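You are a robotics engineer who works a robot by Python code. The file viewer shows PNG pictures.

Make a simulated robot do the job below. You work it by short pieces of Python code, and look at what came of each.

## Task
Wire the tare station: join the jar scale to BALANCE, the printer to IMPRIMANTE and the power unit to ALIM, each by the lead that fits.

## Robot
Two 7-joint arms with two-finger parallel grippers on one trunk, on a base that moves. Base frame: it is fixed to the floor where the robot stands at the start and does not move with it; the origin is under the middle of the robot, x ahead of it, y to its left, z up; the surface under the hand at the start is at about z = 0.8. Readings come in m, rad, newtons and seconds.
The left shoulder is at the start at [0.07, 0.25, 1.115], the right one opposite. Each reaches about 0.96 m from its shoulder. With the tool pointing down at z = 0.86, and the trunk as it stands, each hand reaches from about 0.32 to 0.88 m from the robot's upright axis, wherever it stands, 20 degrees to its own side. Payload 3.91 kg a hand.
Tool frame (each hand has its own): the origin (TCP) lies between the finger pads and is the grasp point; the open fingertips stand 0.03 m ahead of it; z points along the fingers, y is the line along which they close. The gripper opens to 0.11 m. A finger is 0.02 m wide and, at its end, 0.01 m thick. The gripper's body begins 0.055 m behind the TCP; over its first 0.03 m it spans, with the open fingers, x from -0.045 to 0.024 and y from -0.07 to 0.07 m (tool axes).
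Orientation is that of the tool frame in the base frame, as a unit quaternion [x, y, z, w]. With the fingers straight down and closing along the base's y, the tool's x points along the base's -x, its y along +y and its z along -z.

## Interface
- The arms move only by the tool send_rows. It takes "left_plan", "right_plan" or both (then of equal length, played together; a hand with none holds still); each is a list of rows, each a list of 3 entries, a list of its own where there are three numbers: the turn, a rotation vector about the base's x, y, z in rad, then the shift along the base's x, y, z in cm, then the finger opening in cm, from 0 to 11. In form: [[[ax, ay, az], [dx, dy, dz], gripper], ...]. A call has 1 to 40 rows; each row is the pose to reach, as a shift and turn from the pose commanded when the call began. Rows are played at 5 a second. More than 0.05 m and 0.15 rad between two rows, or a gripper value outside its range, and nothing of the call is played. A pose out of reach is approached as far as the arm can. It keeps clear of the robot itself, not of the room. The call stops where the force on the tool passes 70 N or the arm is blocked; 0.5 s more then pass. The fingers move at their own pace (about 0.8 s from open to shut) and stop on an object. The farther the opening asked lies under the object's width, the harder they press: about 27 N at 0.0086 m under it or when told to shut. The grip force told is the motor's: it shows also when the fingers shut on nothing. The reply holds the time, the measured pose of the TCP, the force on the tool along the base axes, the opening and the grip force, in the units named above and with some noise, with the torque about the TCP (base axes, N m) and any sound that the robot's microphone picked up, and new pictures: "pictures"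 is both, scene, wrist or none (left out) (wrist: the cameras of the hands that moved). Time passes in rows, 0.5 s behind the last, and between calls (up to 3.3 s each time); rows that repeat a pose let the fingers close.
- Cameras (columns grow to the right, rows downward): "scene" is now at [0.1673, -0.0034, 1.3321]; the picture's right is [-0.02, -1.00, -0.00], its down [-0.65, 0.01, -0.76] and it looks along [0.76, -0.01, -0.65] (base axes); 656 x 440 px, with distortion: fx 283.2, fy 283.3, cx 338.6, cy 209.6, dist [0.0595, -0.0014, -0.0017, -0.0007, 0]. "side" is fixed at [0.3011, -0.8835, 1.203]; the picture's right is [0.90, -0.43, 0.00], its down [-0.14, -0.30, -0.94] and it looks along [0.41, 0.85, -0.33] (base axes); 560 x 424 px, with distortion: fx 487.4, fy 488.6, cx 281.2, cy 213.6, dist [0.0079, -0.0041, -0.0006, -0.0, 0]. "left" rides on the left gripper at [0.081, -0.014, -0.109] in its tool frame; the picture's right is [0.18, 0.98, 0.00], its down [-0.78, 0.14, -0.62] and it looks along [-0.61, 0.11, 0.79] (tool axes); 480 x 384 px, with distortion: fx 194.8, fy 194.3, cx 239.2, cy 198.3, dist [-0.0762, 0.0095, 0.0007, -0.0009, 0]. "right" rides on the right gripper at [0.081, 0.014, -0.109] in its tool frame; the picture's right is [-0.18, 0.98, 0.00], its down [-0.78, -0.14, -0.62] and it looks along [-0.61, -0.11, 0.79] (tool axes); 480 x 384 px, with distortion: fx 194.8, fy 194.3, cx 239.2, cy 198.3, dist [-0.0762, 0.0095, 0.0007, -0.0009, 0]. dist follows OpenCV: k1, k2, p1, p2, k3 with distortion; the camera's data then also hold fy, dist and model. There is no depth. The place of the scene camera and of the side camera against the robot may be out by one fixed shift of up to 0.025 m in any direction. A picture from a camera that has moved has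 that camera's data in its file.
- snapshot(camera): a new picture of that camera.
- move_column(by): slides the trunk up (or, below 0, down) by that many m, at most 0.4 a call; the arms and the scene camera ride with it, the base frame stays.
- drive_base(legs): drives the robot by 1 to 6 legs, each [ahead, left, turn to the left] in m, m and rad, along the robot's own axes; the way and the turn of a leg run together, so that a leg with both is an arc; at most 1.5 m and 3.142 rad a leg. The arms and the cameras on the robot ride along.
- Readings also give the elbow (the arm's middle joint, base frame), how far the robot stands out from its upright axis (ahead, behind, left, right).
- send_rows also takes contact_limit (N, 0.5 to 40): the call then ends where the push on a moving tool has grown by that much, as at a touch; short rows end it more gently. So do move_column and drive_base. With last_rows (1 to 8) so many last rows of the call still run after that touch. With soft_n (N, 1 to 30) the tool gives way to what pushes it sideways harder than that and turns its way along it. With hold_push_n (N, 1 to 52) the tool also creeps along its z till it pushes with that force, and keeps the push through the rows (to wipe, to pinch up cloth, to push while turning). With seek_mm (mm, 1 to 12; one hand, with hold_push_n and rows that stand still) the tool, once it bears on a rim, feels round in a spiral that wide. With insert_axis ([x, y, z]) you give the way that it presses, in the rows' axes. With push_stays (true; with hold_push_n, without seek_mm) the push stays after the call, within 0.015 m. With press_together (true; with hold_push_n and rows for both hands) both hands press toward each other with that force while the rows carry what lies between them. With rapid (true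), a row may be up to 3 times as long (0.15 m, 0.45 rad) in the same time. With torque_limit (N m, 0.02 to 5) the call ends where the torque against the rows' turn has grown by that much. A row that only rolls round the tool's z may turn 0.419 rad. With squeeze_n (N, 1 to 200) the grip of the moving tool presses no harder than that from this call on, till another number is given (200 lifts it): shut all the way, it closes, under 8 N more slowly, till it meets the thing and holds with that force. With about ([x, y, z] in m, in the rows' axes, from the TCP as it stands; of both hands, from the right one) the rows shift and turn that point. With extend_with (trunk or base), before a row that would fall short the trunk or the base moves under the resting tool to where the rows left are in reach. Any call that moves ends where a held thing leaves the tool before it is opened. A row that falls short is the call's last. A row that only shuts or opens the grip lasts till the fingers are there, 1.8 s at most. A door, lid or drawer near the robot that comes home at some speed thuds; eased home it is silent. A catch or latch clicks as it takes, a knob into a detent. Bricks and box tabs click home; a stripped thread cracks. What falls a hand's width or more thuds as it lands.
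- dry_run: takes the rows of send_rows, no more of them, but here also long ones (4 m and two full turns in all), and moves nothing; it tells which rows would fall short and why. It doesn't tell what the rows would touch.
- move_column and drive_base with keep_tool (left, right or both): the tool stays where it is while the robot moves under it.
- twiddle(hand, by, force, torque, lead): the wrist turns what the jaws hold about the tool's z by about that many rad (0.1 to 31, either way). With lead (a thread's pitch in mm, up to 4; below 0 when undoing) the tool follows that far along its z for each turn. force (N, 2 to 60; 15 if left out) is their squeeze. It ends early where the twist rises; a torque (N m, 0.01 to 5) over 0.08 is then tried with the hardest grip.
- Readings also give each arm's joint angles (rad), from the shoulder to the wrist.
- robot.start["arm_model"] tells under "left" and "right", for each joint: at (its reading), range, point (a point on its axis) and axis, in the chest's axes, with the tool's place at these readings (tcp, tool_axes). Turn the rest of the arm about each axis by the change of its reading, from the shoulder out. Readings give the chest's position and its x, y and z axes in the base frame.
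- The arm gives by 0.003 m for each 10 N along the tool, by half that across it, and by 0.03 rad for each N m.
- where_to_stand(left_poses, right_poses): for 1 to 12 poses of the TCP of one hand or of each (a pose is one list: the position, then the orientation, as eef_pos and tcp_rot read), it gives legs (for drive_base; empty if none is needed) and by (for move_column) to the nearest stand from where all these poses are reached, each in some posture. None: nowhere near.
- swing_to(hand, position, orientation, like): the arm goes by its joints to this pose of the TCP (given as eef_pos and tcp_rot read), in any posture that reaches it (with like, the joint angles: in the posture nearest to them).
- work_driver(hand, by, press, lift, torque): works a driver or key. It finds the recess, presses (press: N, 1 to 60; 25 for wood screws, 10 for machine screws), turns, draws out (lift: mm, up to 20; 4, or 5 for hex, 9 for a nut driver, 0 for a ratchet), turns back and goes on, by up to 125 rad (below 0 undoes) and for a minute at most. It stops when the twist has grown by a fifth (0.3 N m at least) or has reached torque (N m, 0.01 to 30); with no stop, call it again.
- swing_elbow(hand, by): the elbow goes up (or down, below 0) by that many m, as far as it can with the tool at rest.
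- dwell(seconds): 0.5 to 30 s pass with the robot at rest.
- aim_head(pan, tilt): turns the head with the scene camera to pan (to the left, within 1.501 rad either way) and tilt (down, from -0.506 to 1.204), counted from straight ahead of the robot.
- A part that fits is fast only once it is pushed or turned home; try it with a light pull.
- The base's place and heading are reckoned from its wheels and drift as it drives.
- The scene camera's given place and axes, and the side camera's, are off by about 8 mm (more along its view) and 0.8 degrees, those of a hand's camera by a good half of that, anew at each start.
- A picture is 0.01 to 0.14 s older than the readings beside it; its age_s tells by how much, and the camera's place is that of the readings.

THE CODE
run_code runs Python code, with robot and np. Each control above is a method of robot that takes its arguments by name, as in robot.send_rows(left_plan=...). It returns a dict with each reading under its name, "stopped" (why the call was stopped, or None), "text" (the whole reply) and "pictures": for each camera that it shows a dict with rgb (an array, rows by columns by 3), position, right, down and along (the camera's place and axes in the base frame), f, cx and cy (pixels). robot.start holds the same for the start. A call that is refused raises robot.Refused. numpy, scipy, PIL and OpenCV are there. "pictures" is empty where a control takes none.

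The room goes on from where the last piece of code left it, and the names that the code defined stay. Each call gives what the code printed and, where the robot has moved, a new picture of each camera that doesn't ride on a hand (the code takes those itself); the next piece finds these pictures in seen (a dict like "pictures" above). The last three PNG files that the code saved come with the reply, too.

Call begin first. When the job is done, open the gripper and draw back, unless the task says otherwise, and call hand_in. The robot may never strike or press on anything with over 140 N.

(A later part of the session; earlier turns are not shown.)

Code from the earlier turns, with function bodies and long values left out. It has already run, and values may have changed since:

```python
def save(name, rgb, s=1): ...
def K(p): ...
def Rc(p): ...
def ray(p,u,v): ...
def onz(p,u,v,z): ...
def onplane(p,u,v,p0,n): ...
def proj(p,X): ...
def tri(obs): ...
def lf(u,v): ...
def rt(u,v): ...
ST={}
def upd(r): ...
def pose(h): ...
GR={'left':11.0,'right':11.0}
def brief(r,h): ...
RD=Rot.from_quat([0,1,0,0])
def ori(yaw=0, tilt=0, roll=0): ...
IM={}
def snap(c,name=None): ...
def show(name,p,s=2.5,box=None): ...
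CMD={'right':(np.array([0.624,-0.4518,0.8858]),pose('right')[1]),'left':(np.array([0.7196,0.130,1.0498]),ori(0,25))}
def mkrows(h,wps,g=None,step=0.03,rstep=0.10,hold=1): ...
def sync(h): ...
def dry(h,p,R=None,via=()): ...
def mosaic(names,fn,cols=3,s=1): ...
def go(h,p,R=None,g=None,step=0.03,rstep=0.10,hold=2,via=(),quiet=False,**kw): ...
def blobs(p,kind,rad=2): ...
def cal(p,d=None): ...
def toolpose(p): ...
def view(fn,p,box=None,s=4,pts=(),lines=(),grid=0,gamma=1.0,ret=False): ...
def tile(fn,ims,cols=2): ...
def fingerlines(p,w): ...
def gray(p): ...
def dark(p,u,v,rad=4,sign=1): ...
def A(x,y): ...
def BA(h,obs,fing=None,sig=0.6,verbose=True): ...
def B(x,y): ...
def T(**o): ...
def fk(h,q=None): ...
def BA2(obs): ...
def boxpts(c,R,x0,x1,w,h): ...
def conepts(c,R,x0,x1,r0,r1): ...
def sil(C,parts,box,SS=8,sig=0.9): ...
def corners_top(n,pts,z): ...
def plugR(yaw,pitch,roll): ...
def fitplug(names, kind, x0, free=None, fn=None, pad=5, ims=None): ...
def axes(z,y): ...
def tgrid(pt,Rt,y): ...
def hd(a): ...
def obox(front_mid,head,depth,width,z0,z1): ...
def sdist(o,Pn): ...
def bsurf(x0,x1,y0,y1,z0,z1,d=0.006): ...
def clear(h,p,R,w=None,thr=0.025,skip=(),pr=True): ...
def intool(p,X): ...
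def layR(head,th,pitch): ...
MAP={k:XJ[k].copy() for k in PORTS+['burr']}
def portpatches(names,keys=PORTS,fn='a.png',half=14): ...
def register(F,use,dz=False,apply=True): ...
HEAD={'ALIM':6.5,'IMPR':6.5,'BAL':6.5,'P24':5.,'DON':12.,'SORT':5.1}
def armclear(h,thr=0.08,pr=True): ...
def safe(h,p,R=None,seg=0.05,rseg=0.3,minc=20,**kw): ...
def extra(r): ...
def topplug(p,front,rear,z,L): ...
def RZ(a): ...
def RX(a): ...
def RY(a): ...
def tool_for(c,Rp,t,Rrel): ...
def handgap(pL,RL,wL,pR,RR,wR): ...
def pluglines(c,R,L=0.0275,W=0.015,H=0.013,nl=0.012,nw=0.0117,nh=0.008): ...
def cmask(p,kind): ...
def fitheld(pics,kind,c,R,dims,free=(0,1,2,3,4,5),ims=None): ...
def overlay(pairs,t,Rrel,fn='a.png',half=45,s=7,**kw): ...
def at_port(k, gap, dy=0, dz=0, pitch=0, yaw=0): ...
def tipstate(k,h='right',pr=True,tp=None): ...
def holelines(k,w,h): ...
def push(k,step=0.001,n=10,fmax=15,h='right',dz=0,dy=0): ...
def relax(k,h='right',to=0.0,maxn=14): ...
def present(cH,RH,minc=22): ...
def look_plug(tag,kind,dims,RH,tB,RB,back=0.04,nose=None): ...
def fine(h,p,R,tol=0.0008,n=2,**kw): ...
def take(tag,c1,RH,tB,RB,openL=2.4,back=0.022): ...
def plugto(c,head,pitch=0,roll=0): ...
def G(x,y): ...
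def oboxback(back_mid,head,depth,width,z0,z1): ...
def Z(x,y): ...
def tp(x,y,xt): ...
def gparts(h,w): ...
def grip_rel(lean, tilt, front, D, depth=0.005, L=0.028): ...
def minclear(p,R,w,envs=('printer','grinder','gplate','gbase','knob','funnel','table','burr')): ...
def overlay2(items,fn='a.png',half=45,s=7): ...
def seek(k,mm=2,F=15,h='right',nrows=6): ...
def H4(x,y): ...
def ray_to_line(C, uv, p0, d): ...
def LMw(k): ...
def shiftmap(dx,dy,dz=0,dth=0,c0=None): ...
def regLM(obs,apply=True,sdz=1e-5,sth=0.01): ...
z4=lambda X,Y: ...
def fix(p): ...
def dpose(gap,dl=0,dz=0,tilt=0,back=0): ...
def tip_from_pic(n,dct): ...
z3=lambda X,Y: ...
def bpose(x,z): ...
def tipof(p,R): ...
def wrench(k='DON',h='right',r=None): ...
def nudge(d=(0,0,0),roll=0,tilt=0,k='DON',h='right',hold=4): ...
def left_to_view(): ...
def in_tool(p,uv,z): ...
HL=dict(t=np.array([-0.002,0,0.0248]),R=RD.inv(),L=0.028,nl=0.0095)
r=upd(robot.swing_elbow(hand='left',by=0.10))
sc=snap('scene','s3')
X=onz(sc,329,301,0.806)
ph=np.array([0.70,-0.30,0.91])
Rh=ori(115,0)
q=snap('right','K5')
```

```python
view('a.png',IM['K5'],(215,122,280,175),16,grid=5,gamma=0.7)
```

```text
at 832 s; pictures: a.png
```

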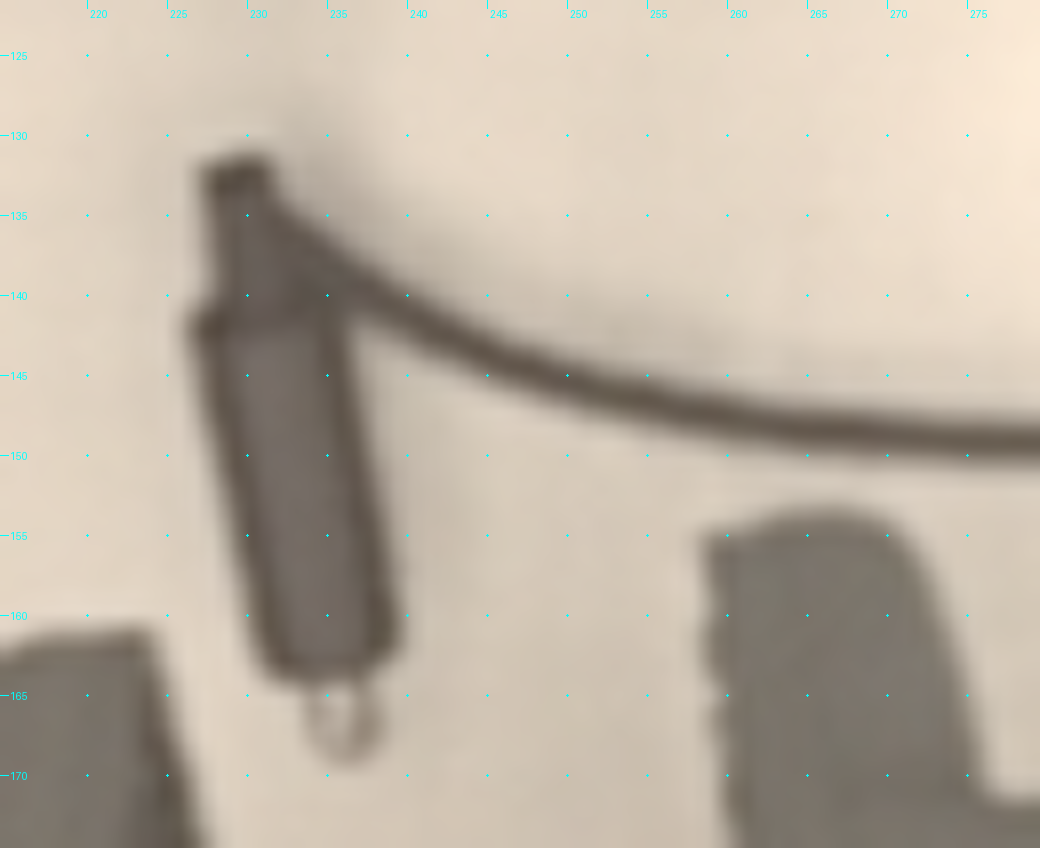

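```python
pl=np.array([0.51,-0.27,0.95]); handgap(pl,ori(75,0),0.01,*pose('right'),0.026)
dry('left',pl,ori(75,0),via=[([0.52,-0.19,0.96],ori(65,0))])
safe('left',[0.52,-0.19,0.96],ori(65,0),seg=0.1,step=0.012)
safe('left',pl,ori(75,0),seg=0.1,step=0.012)
q=snap('right','K6'); view('a.png',q,s=2,grid=20); view('b.png',q,(205,112,290,180),12,grid=5,gamma=0.7)
```

```text
hands []
every row is in reach
left pos [ 0.5186 -0.1891  0.9618] err mm [-1.4  0.9  1.8] deg [0.  0.2 0.3] F [1.0, 0.1, 0.3] T [-0.01, 0.03, -0.01] w 0.0105 gf 26.9 el [0.4993, 0.1809, 1.1553] q [ 1.04  0.52 -1.58  2.13  1.03 -1.59  2.72]
arm left []
left pos [ 0.5103 -0.2698  0.9518] err mm [0.3 0.2 1.8] deg [-0.1 -0.1  0.3] F [0.6, -0.1, -0.2] T [-0.01, -0.04, 0.0] w 0.0105 gf 27.1 el [0.5188, 0.1008, 1.1283] q [ 1.    0.3  -1.58  2.02  1.   -1.64  2.97]
arm left []
at 837 s; pictures: scene, side, a.png, b.png
```

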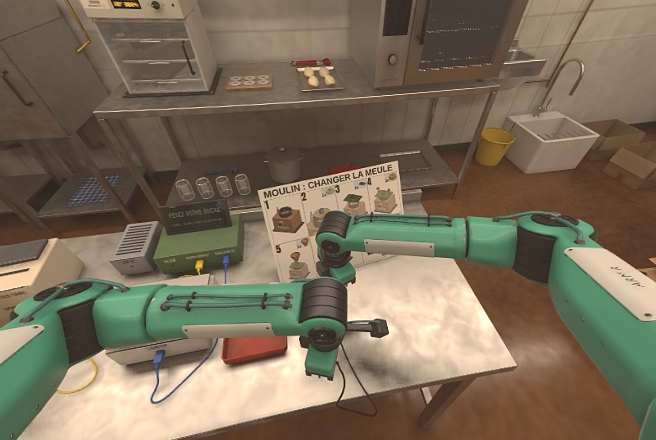

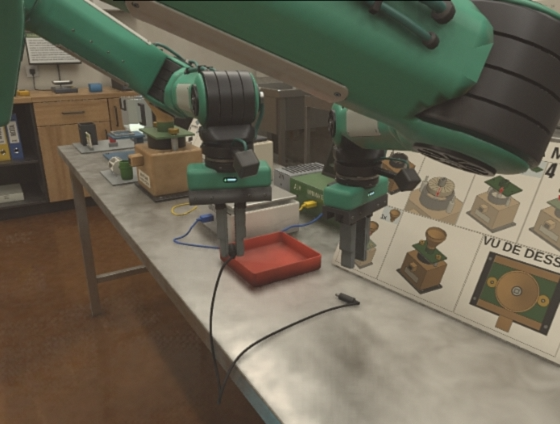

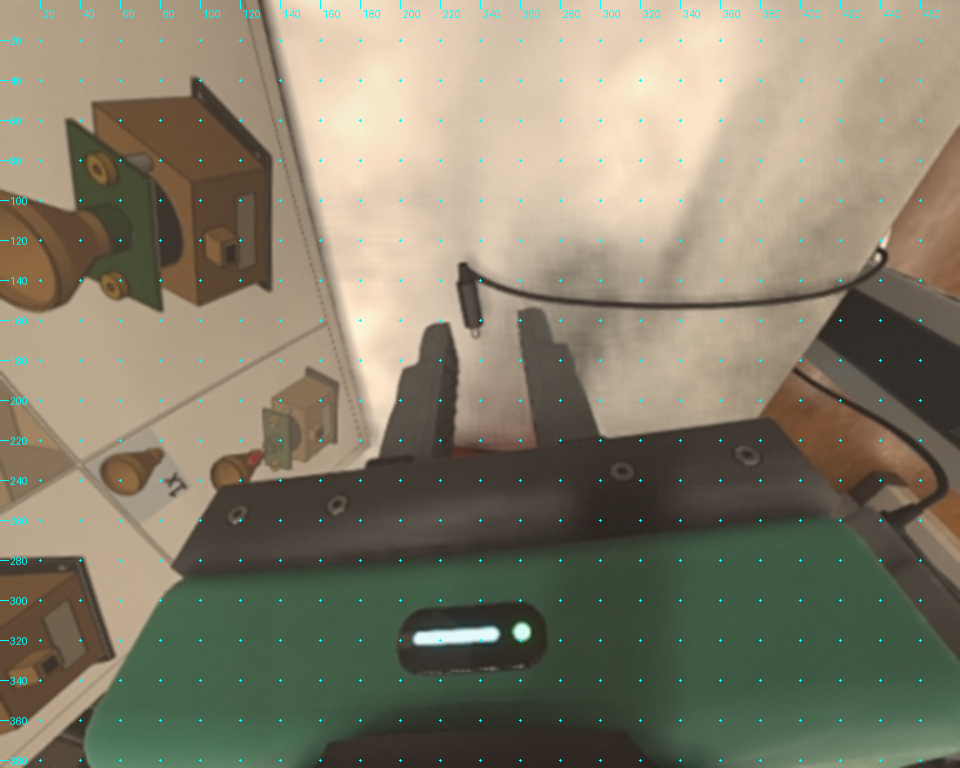

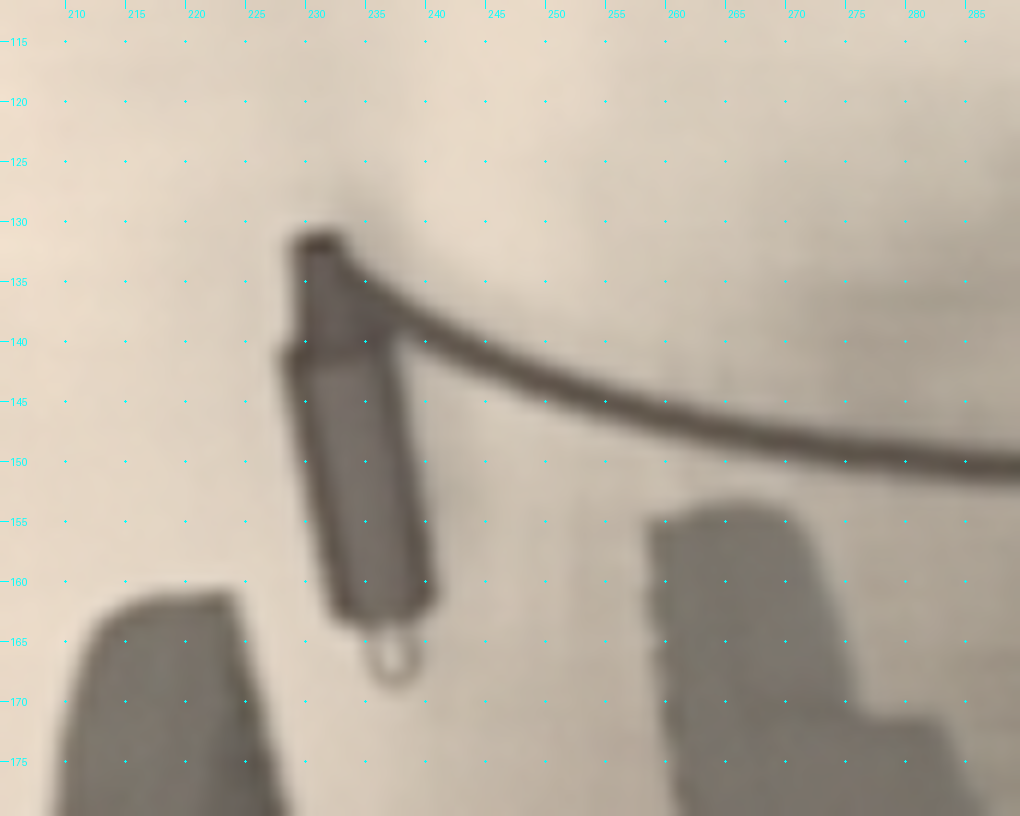

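```python
cF,hF=topplug(q,(236.6,162.2),(232.6,140.3),0.8055,0.03); C=cal(q)
for uv in((240,138.8),(245,141.5),(250,143.7),(255,145.3),(260,146.5)):
    print(uv,(RZ(hF).inv().apply(onz(C,*uv,0.802)-cF)*1000).round(1))
print('poster edge',onz(C,170,170,0.80),onz(C,150,90,0.80))
```

```text
len 0.028233029428887824
centre [ 0.7028 -0.2766  0.8055] head 113.36354911086543
(240, 138.8) [-13.3   8.4  -3.5]
(245, 141.5) [-9.2 13.6 -3.5]
(250, 143.7) [-5.7 19.  -3.5]
(255, 145.3) [-2.8 24.6 -3.5]
(260, 146.5) [-0.5 30.3 -3.5]
poster edge [ 0.7778 -0.2282  0.8   ] [ 0.8031 -0.3197  0.8   ]
at 837 s; pictures: none, as the robot has not moved
```

```python
pk=cF+hd(hF)*0.008; Rk=ori(hF,0)
clear('right',np.array([pk[0],pk[1],0.831]),Rk,0.018,thr=0.04)
go('right',[pk[0],pk[1],0.87],Rk,g=1.8,step=0.015,hold=0,quiet=True)
fine('right',np.array([pk[0],pk[1],0.846]),Rk,step=0.01); armclear('right')
q=snap('right','K7'); u,v=proj(cal(q),cF)
view('a.png',q,(u-40,v-40,u+50,v+35),12,grid=5,gamma=0.7,pts=[cF+hd(hF)*0.014,cF-hd(hF)*0.014],lines=[[np.r_[pk[:2],0.802]+Rk.apply([x,s*y,0]) for x,y in((0.01,0.009),(0.01,0.019),(-0.01,0.019),(-0.01,0.009),(0.01,0.009))] for s in(1,-1)])
```

```text
clear [(1, 'fing', 'table'), (28, 'rail', 'poster'), (29, 'hous', 'poster'), (34, 'wrist', 'poster')]
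right fine err [1.  1.7 0.2] [-0.2  0.4 -0.2] F [-0.1, 0.2, -0.8]
arm right [(45, 'fore2', 'poster')]
at 841 s; pictures: scene, side, a.png
```

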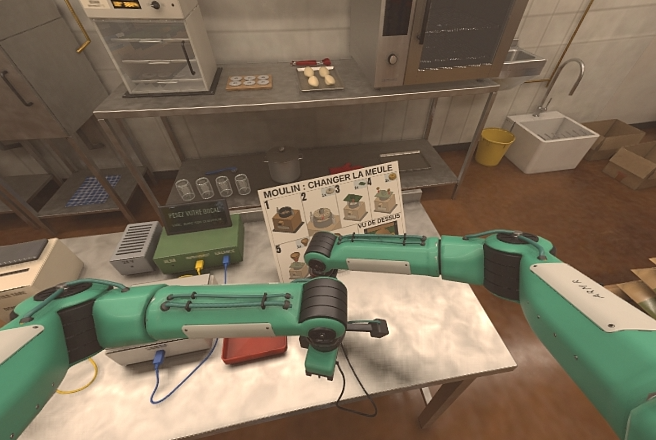

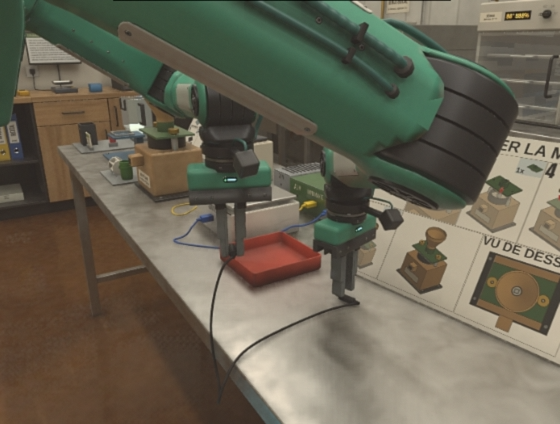

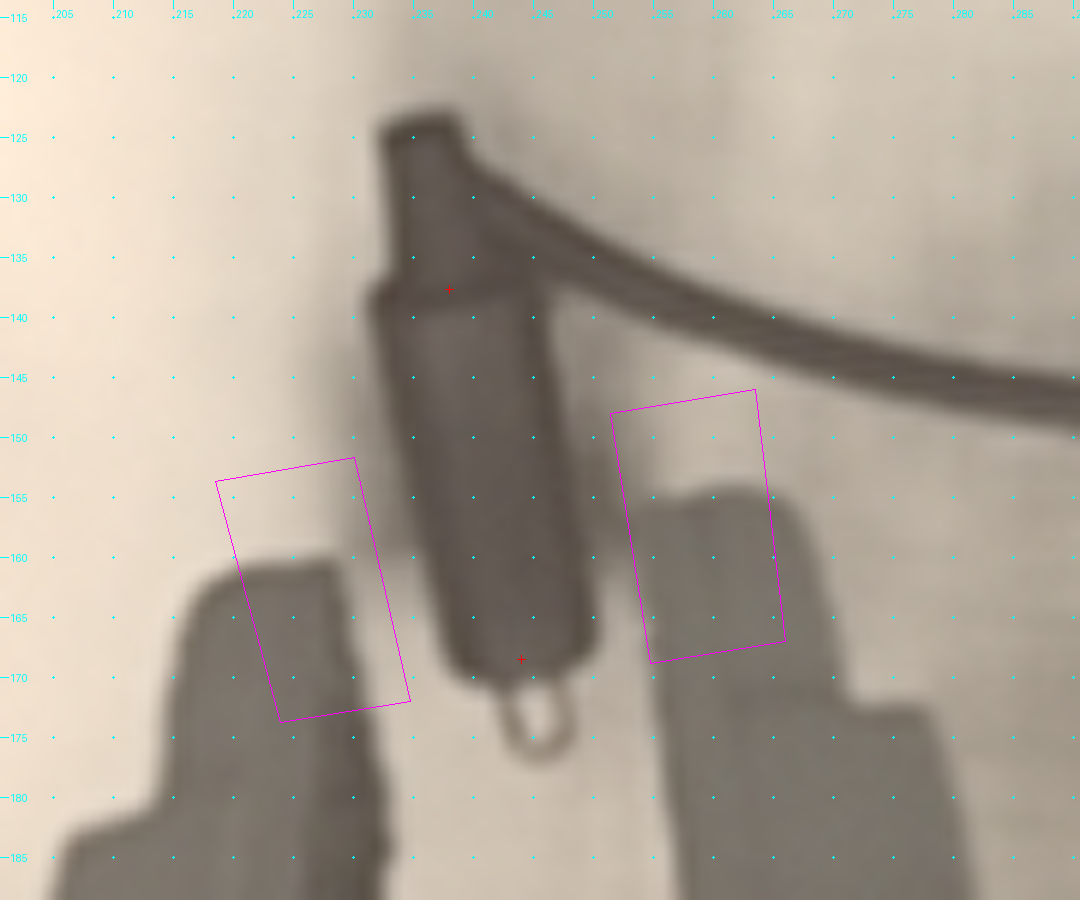

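```python
r=go('right',[pk[0],pk[1],0.836],Rk,step=0.005,hold=0,quiet=True)
r=go('right',[pk[0],pk[1],0.827],Rk,step=0.001,hold=1,contact_limit=1.5)
zt_=pose('right')[0][2]; print('touch z',zt_)
r=go('right',*CMD['right'],g=0.0,hold=3); assert r['right_width']>0.008
pk2=np.array([0.70,-0.30,zt_+0.012]); Rk2=ori(35,0)
handgap(*pose('left'),0.01,pk2,Rk2,0.011); clear('right',pk2,Rk2,0.011,thr=0.04)
go('right',CMD['right'][0]+[0,0,0.012],step=0.005,hold=0,quiet=True)
go('right',pk2,Rk2,step=0.01,rstep=0.1,hold=3); armclear('right')
q=snap('right','K8'); view('a.png',q,s=2,grid=20)
```

```text
RESYNC stopped in row 9 (right hand): the force on the tool changed by as much as was asked; the commanded pose now lies on the row's line, as far along as the tool got [ 0.0005 -0.0009  0.0037] [-0.0028  0.0066 -0.0036]
right pos [ 0.7001 -0.2702  0.8307] err mm [ 0.5 -0.9  3.7] deg [-0.2  0.4 -0.2] F [-0.1, -0.5, -0.1] T [-0.01, -0.01, 0.01] w 0.0179 gf 0.0 el [0.5593, -0.5909, 1.1385] q [ 1.04  0.29 -1.65  1.38  1.1  -1.27 -0.75]
  >> stopped in row 9 (right hand): the force on the tool changed by as much as was asked; the commanded pose now lies on the row's line, as far along as the tool got
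touch z 0.8307
right pos [ 0.7001 -0.2701  0.8307] err mm [0.  0.1 0. ] deg [0. 0. 0.] F [-0.1, -0.3, -0.1] T [0.0, 0.02, 0.04] w 0.0111 gf 27.2 el [0.5593, -0.5909, 1.1385] q [ 1.04  0.29 -1.65  1.38  1.1  -1.27 -0.76]
hands []
clear [(13, 'fing', 'table')]
right pos [ 0.7009 -0.2995  0.8432] err mm [0.9 0.5 0.5] deg [-0.1 -0.1  0.3] F [-0.5, 0.2, 0.2] T [0.03, 0.03, 0.0] w 0.0111 gf 27.3 el [0.53, -0.6197, 1.1064] q [ 0.91  0.36 -1.42  1.45  0.96 -1.41  0.52]
arm right [(54, 'fore2', 'poster')]
at 850 s; pictures: scene, side, a.png
```

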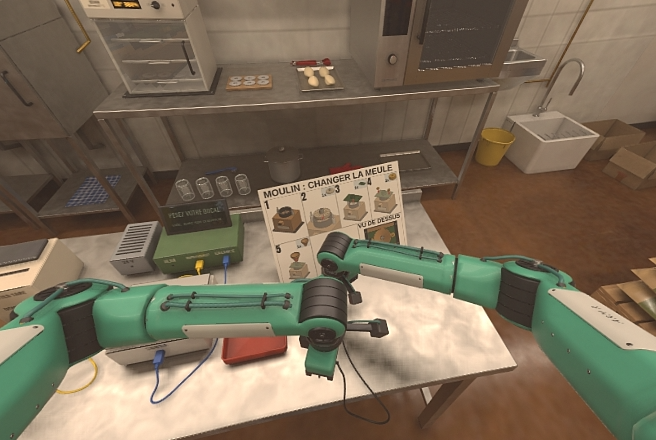

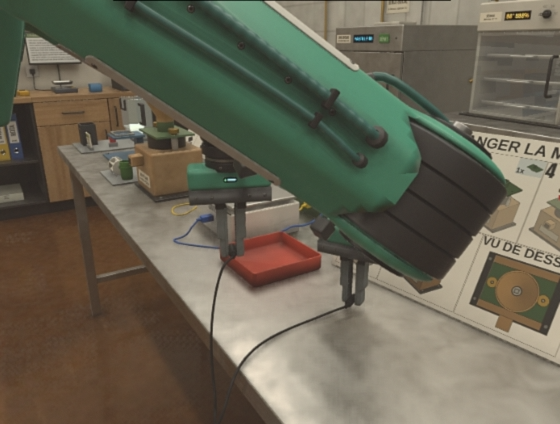

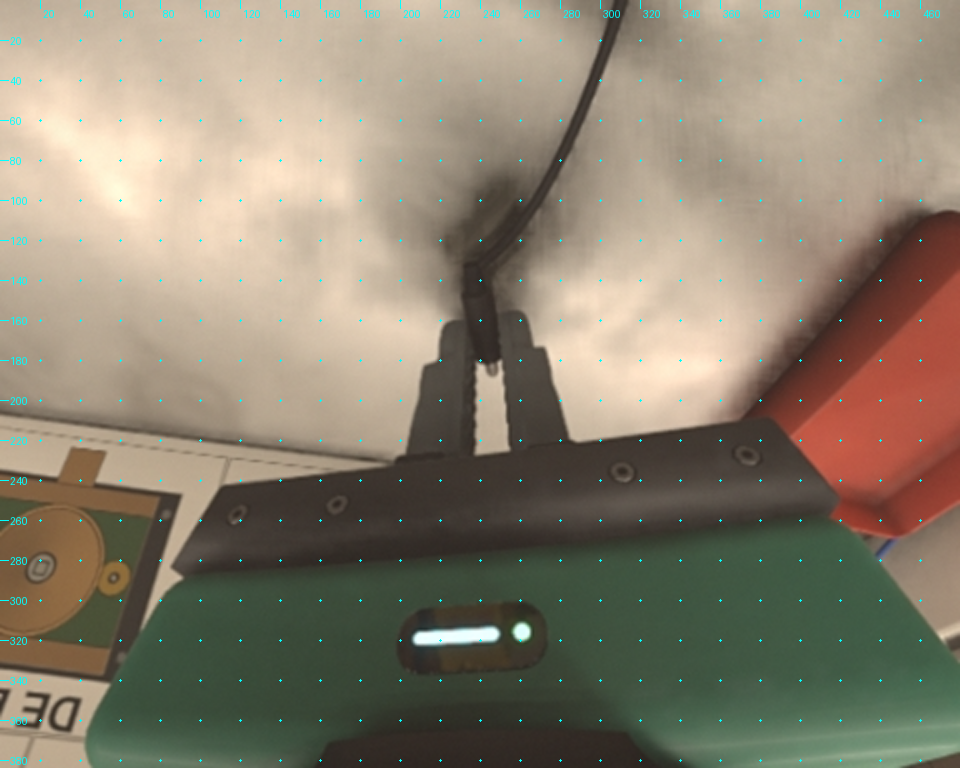

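```python
r=go('right',[0.70,-0.30,0.828],Rk2,step=0.0015,hold=1,contact_limit=1.5)
r=go('right',*CMD['right'],g=1.7,hold=2,quiet=True)
r=go('right',CMD['right'][0]-hd(35)*0.010+[0,0,0.0003],Rk2,step=0.004,hold=3)
q=snap('right','K9'); view('a.png',q,(205,130,280,215),11,grid=5,gamma=0.7)
```

```text
RESYNC stopped in row 10 (right hand): the force on the tool changed by as much as was asked; the commanded pose now lies on the row's line, as far along as the tool got [0.0003 0.0018 0.0026] [-0.0013 -0.0025  0.0067]
right pos [ 0.7003 -0.2982  0.8306] err mm [0.3 1.8 2.6] deg [-0.1 -0.1  0.4] F [-0.1, 0.0, -0.4] T [0.0, -0.01, 0.02] w 0.0111 gf 26.7 el [0.5273, -0.6199, 1.1047] q [ 0.91  0.36 -1.44  1.43  0.97 -1.38  0.52]
  >> stopped in row 10 (right hand): the force on the tool changed by as much as was asked; the commanded pose now lies on the row's line, as far along as the tool got
right pos [ 0.6917 -0.3051  0.8311] err mm [-0.4 -1.2  0.2] deg [-0.   0.1 -0.1] F [0.5, -0.4, 0.8] T [0.0, 0.0, 0.0] w 0.0168 gf 0.0 el [0.5269, -0.6267, 1.1055] q [ 0.9   0.38 -1.44  1.46  0.96 -1.38  0.54]
at 854 s; pictures: scene, side, a.png
```

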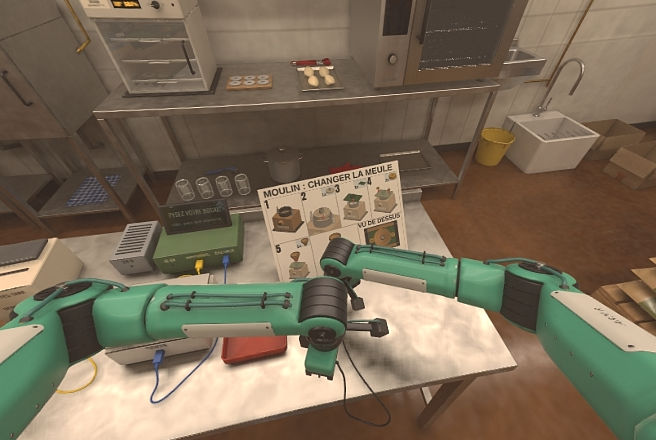

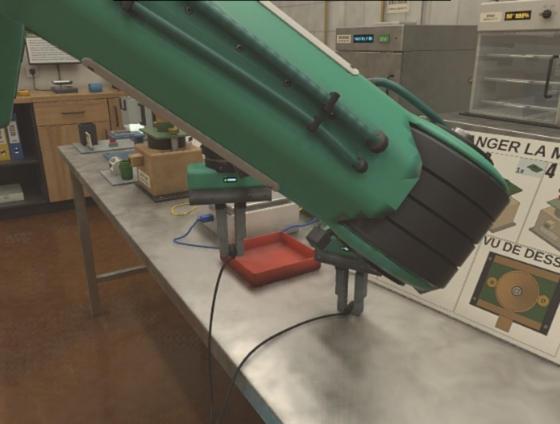

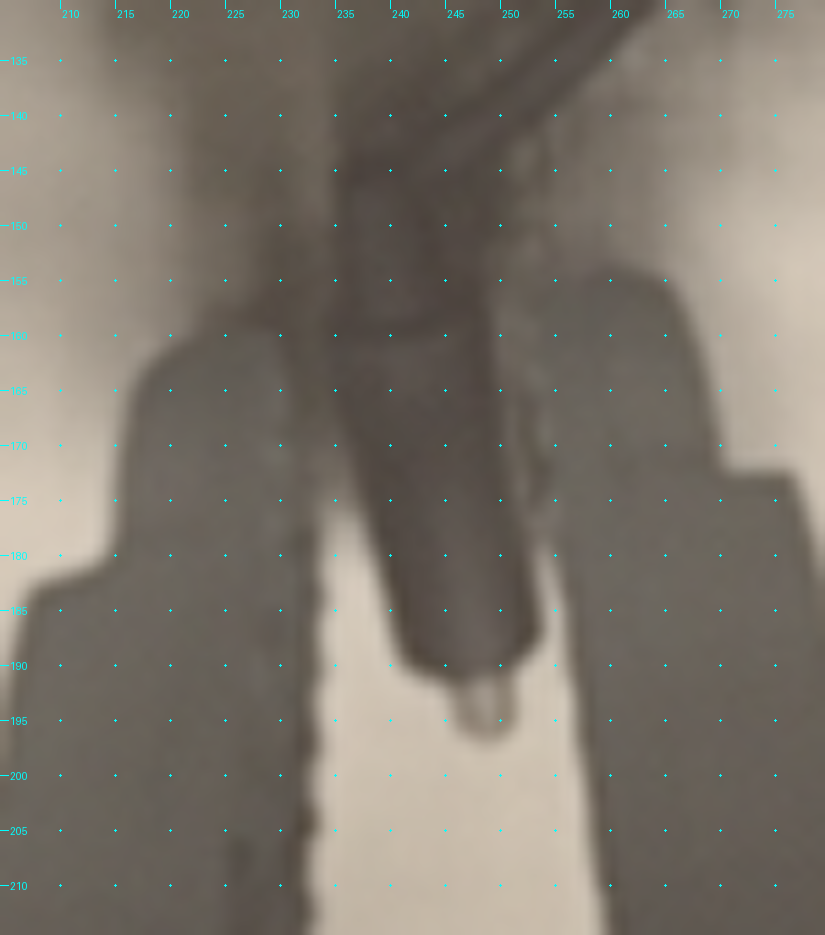

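```python
f_=in_tool(q,(247.6,188.3),0.0252); r_=in_tool(q,(241.3,157),0.0252); print(f_*1000,r_*1000)
dx=(f_[0]+0.0165); print(dx)
r=go('right',CMD['right'][0]-hd(35)*max(0,min(dx,0.004))-[0,0,0.0005],Rk2,step=0.004,hold=3)
r=go('right',*CMD['right'],g=0.0,hold=3); assert r['right_width']>0.008
r=go('right',CMD['right'][0]+[0,0,0.05],step=0.008,hold=3); armclear('right')
q=snap('right','K10'); view('a.png',q,(205,130,280,215),11,grid=5,gamma=0.7)
```

```text
[-17.0833   0.8278  25.2   ] [12.1421  0.5455 25.2   ]
-0.0005833147511541958
right pos [ 0.6919 -0.3048  0.8312] err mm [-0.2 -0.9  0.8] deg [-0.   0.1 -0.1] F [0.7, 0.1, 0.4] T [0.03, -0.01, -0.02] w 0.0168 gf 0.1 el [0.5269, -0.6267, 1.1055] q [ 0.9   0.38 -1.44  1.46  0.96 -1.38  0.54]
right pos [ 0.6918 -0.3046  0.8311] err mm [-0.3 -0.7  0.7] deg [ 0.   0.  -0.1] F [0.8, 1.1, 2.1] T [0.07, -0.02, 0.0] w 0.0107 gf 27.4 el [0.5265, -0.6249, 1.1019] q [ 0.9   0.38 -1.44  1.46  0.96 -1.38  0.54]
right pos [ 0.6929 -0.3036  0.8807] err mm [0.8 0.3 0.3] deg [-0.   0.1 -0.1] F [0.3, 0.0, -0.2] T [0.0, -0.03, 0.04] w 0.0107 gf 27.2 el [0.5348, -0.6351, 1.119] q [ 0.95  0.4  -1.41  1.56  1.   -1.47  0.57]
arm right [(64, 'fore2', 'poster')]
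at 859 s; pictures: scene, side, a.png
```

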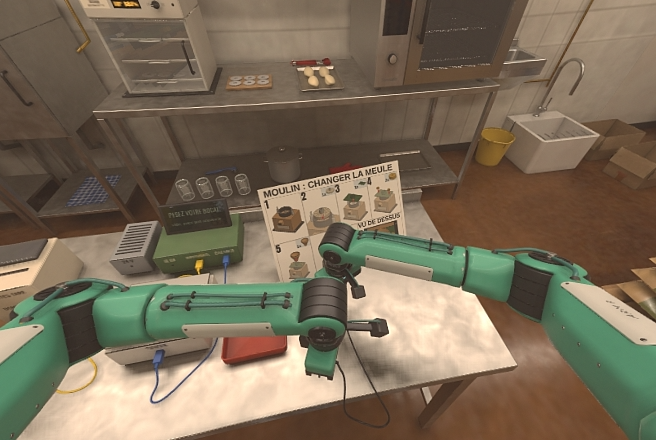

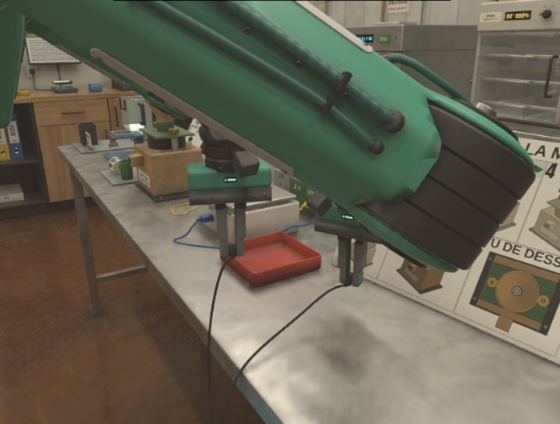

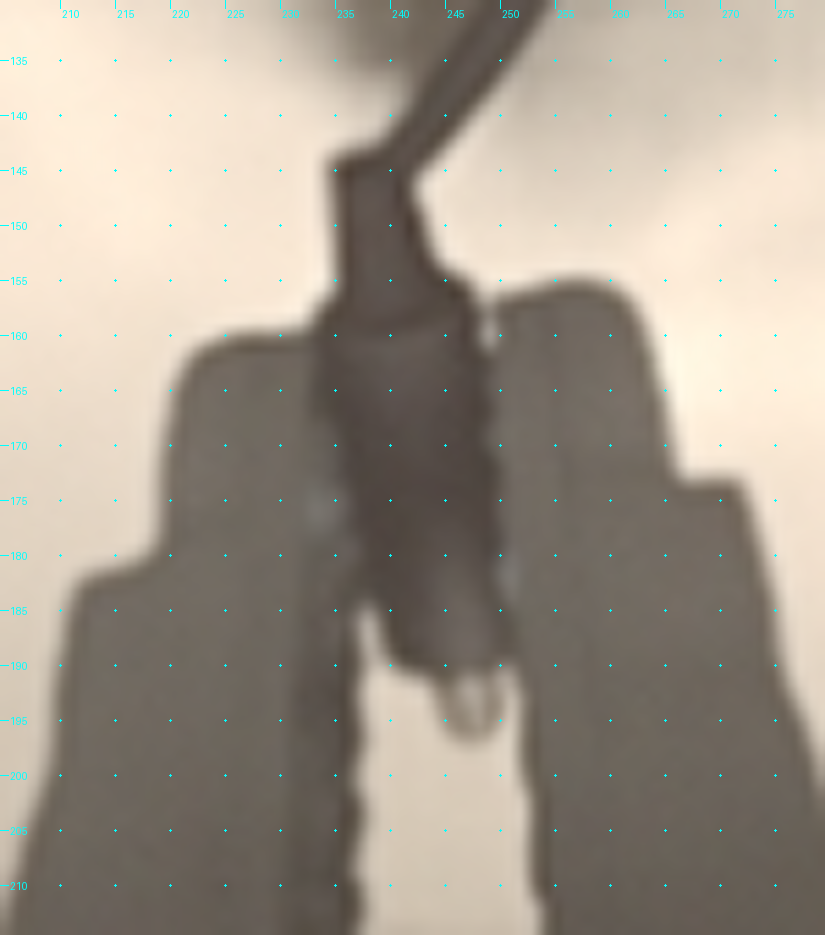

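```python
print(in_tool(q,(245.9,188.2),0.025)*1000,in_tool(q,(240.2,157),0.025)*1000,in_tool(q,(247.4,197),0.025)*1000)
HR=dict(t=np.array([-0.0025,0,0.0250]),R=RD.inv(),L=0.028,nl=0.0095)
def go2(pl,Rl,pr,Rr,step=0.02,rstep=0.1,hold=2,check=True,**kw):
    tg={'left':(np.array(pl,float),Rl),'right':(np.array(pr,float),Rr)}
    n=max(1,max(int(np.ceil(max(np.linalg.norm(tg[h][0]-CMD[h][0])/step,(tg[h][1]*CMD[h][1].inv()).magnitude()/rstep))) for h in tg))
    plans={}
    for h in tg:
        dp=tg[h][0]-CMD[h][0]; rv=(tg[h][1]*CMD[h][1].inv()).as_rotvec()
        plans[h+'_plan']=[[(rv*min(1,i/n)).tolist(),(dp*100*min(1,i/n)).tolist(),GR[h]] for i in range(1,n+1+hold)]
    if check:
        t=robot.dry_run(**plans)['text']
        if 'every row' not in t: print(t); return None
    r=upd(robot.send_rows(**plans,**kw)); extra(r)
    for h in tg:
        e=pose(h)[0]-tg[h][0]
        if r['stopped'] or np.linalg.norm(e)>0.008: sync(h); print('RESYNC',h,r['stopped'],e)
        else: CMD[h]=tg[h]
        print(h,pose(h)[0],'F',r[h+'_wrist_force'],'w',r[h+'_width'],'el',r[h+'_elbow']); armclear(h)
    return r
go2([0.53,-0.18,1.10],ori(45,0),[0.68,-0.36,1.05],ori(25,0))
go2([0.62,-0.06,1.17],ori(10,0),[0.64,-0.38,1.17],ori(10,0))
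r=upd(robot.drive_base(legs=[[0.004,0.18,0]],contact_limit=4)); extra(r); sync('left'); sync('right'); print(r['stopped'],ST['robot x, y, heading'],pose('right')[0],pose('left')[0],ST['right_width'],ST['left_width'])
```

```text
[-16.593   -0.5374  25.    ] [12.3831 -0.2459 25.    ] [-26.0358  -0.7171  25.    ]
left [ 0.5312 -0.1795  1.1024] F [0.2, 0.1, -0.4] w 0.0105 el [0.5317, 0.1838, 1.235]
arm left []
right [ 0.68   -0.3602  1.0501] F [0.2, 0.9, 0.7] w 0.0107 el [0.5356, -0.7, 1.1849]
arm right []
left [ 0.619  -0.0598  1.1711] F [-1.2, 0.2, -2.0] w 0.0105 el [0.4737, 0.2755, 1.2904]
arm left []
right [ 0.6403 -0.3798  1.1691] F [-0.5, 0.2, -0.9] w 0.0107 el [0.5498, -0.7346, 1.2941]
arm right []
None [0.1372, -0.0848, 0.045] [ 0.637  -0.1983  1.1692] [0.6147 0.1215 1.1712] 0.0107 0.0105
at 869 s; pictures: scene, side
```

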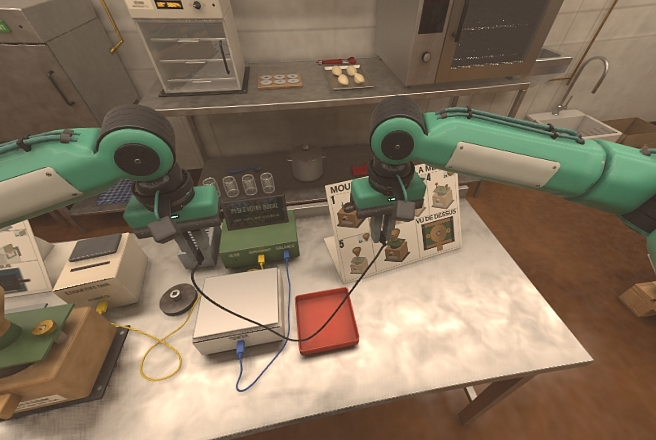

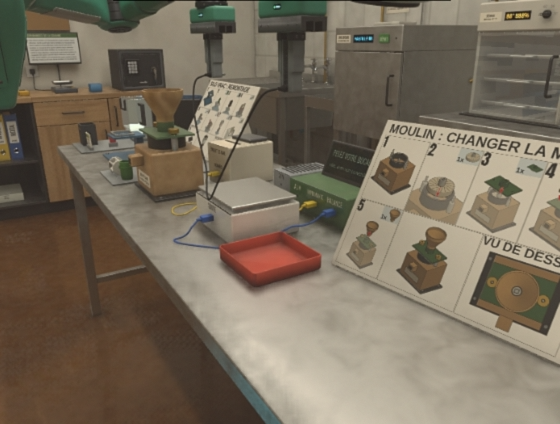

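```python
print({k:np.round(v,4) for k,v in MAP.items()},HEAD)
Ra=ori(HEAD['ALIM'],0)
go2([0.76,0.15,1.08],Ra,[0.80,-0.18,1.22],ori(20,0))
go2([0.80,0.205,0.97],Ra,[0.83,-0.14,1.22],ori(20,0),hold=4)
snap('left','A0')
go2([0.80,0.125,0.96],Ra,[0.83,-0.16,1.22],ori(20,0),hold=4)
snap('left','A1')
tile('a.png',[view(None,IM[n],(100,60,380,240),3,pts=[MAP[k] for k in('ALIM','P24','IMPR')],ret=True,grid=20,gamma=0.7) for n in('A0','A1')],1)
```

```text
{'ALIM': array([0.8447, 0.1769, 0.8404]), 'IMPR': array([0.8545, 0.1026, 0.8403]), 'BAL': array([0.8643, 0.03  , 0.841 ]), 'P24': array([0.8514, 0.2905, 0.8403]), 'DON': array([0.7355, 0.484 , 0.8402]), 'SORT': array([0.6017, 0.1172, 0.8402]), 'burr': array([0.745 , 0.3177, 0.8397])} {'ALIM': np.float64(7.611009492648637), 'IMPR': np.float64(7.611009492648637), 'BAL': np.float64(7.611009492648637), 'P24': np.float64(6.111009492648637), 'DON': np.float64(13.158686344588972), 'SORT': np.float64(6.211009492648636)}
left [0.7602 0.1503 1.0807] F [-0.1, -0.4, -0.1] w 0.0105 el [0.4973, 0.4184, 1.2562]
arm left []
right [ 0.7989 -0.1769  1.2193] F [-0.3, -0.5, -0.4] w 0.0107 el [0.5899, -0.4779, 1.3276]
arm right []
left [0.7993 0.2056 0.9694] F [-0.2, 0.2, -0.1] w 0.0105 el [0.49, 0.4135, 1.2134]
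arm left [(72, 'fore', 'funnel'), (75, 'upper', 'funnel')]
right [ 0.8307 -0.138   1.2195] F [0.0, -0.6, -0.4] w 0.0107 el [0.6081, -0.4271, 1.3311]
arm right []
left [0.7993 0.1241 0.9607] F [-0.3, -0.1, -0.8] w 0.0105 el [0.5205, 0.369, 1.2047]
arm left [(78, 'fore', 'funnel'), (78, 'upper', 'funnel')]
right [ 0.829  -0.1591  1.2195] F [-0.4, -0.2, 0.1] w 0.0107 el [0.5988, -0.4423, 1.3337]
arm right []
at 876 s; pictures: scene, side, a.png
```

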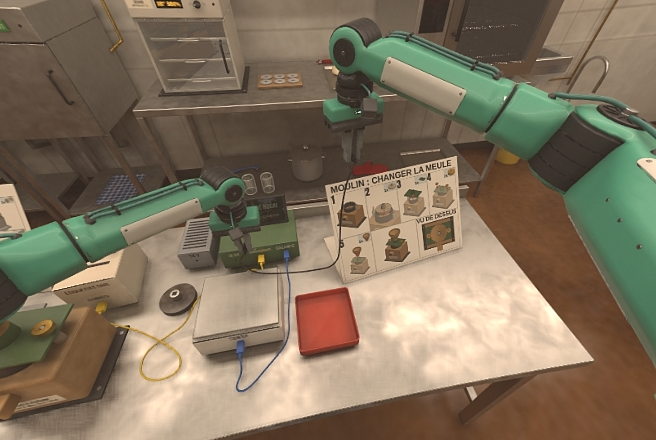

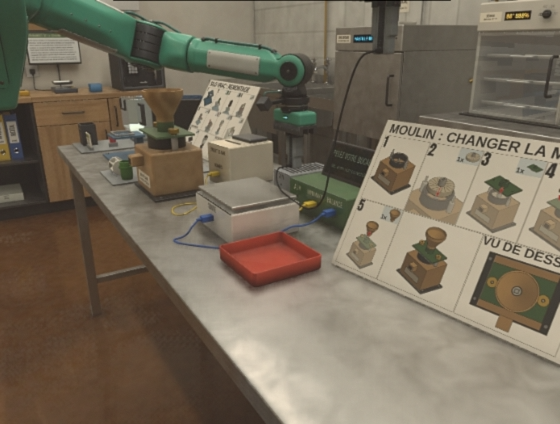

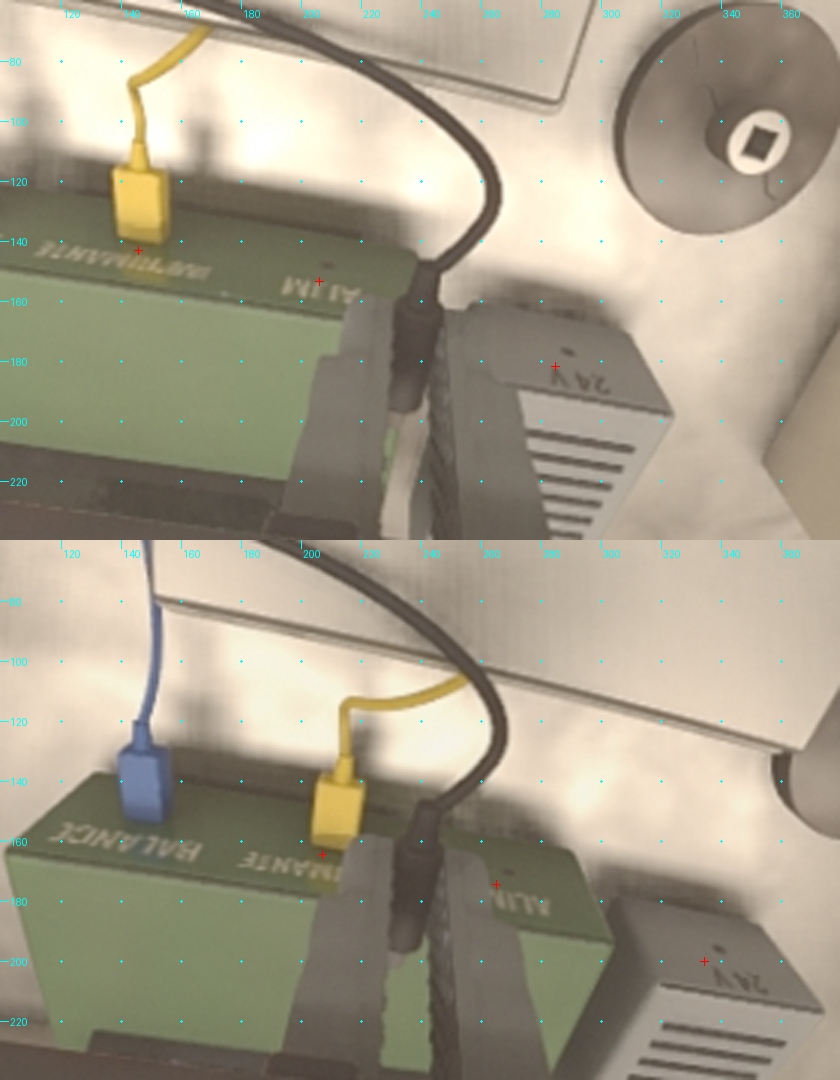

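```python
F={('ALIM','A0'):dark(IM['A0'],208.5,147.7,4),('P24','A0'):dark(IM['A0'],288.7,176.7,4),('ALIM','A1'):dark(IM['A1'],268.7,170.5,3),('P24','A1'):dark(IM['A1'],339,195.7,4)}
print(F)
for (k,n),uv in F.items(): print(k,n,onz(cal(IM[n]),*uv,0.8403))
register(F,list(F.keys())); print(MAP['ALIM'],MAP['P24'],HEAD['ALIM'])
portpatches(['A0','A1'],['ALIM','P24']);
C=cal(IM['A1']); a1=onz(C,102,165,0.8805); a2=onz(C,303,193,0.8805); print(a1,a2,np.degrees(np.arctan2(*(a2-a1)[[1,0]]))-90)
C=cal(IM['A0']); a1=onz(C,115,147.5,0.8805); a2=onz(C,210,165.5,0.8805); print(a1,a2,np.degrees(np.arctan2(*(a2-a1)[[1,0]]))-90)
```

```text
{('ALIM', 'A0'): (208.90914594917967, 148.10054510402628), ('P24', 'A0'): (288.785347985026, 176.83040292975244), ('ALIM', 'A1'): (269.1293800931408, 170.4029649657239), ('P24', 'A1'): (339.2208682273644, 195.96191926769708)}
ALIM A0 [0.8366 0.1786 0.8403]
P24 A0 [0.8423 0.2919 0.8403]
ALIM A1 [0.8374 0.1794 0.8403]
P24 A1 [0.8426 0.2925 0.8403]
shift mm [-8.3384  1.8574  0.    ] deg 0.4392503790963527 res [ 0.1  0.2  0.2  0.3 -0.2 -0.5 -0.1 -0. ]
[0.8368 0.1788 0.8404] [0.8426 0.2924 0.8403] 8.05025987174499
[ 0.8663 -0.0035  0.8805] [0.8318 0.214  0.8805] 9.015121162527763
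[0.8469 0.0855 0.8805] [0.8368 0.1849 0.8805] 5.818428366907071
at 876 s; pictures: a.png
```

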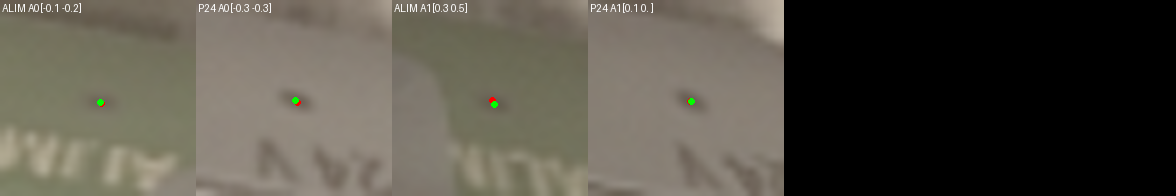

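```python
HELD=HL; HEAD['ALIM']=7.7
p,R=at_port('ALIM',0.008); clear('left',p,R,0.0105,thr=0.04)
go2(p+[0,0,0.07],R,[0.85,-0.13,1.22],ori(20,0),hold=0)
go2(p+[0,0,0.015],R,[0.86,-0.11,1.22],ori(20,0),step=0.008,hold=3,contact_limit=4)
snap('left','A2')
fine('left',p,R,step=0.005); tipstate('ALIM','left'); armclear('left')
snap('left','A3')
ims=[]
for n in('A2','A3'):
    pt,Rt=toolpose(IM[n]); ims.append(view(None,IM[n],(205,160,265,230),11,pts=[MAP['ALIM'],tipof(pt,Rt)],ret=True,grid=5,gamma=0.7))
tile('a.png',ims); view('b.png',IM['A3'],s=2)
```

```text
clear [(22, 'fing', 'term'), (34, 'fing', 'scale'), (35, 'fing', 'table'), (35, 'rail', 'scale'), (39, 'rail', 'term')]
left [0.8029 0.1757 0.9366] F [-0.5, -0.1, -0.9] w 0.0105 el [0.504, 0.387, 1.2007]
arm left [(61, 'fore', 'funnel'), (61, 'upper', 'funnel')]
right [ 0.8509 -0.1289  1.2194] F [0.1, 1.5, -0.5] w 0.0107 el [0.6148, -0.4071, 1.3386]
arm right []
left [0.803  0.1748 0.8803] F [-0.4, 0.6, 0.0] w 0.0105 el [0.5023, 0.3728, 1.1768]
arm left [(53, 'fore', 'funnel'), (54, 'upper', 'funnel')]
right [ 0.8603 -0.1093  1.218 ] F [0.2, -0.4, -0.4] w 0.0107 el [0.6141, -0.3815, 1.3385]
arm right []
left fine err [ 0.8 -0.2 -0.4] [ 0.2 -0.1  0.1] F [0.5, 0.1, -0.4]
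tip rel port mm [-7.2 -0.2 -0.3] rpy [ 0.2 -0.1  0.1] F port axes [ 0.5  0.  -0.4]
arm left [(52, 'fore', 'funnel'), (53, 'upper', 'funnel')]
at 883 s; pictures: scene, side, a.png, b.png
```

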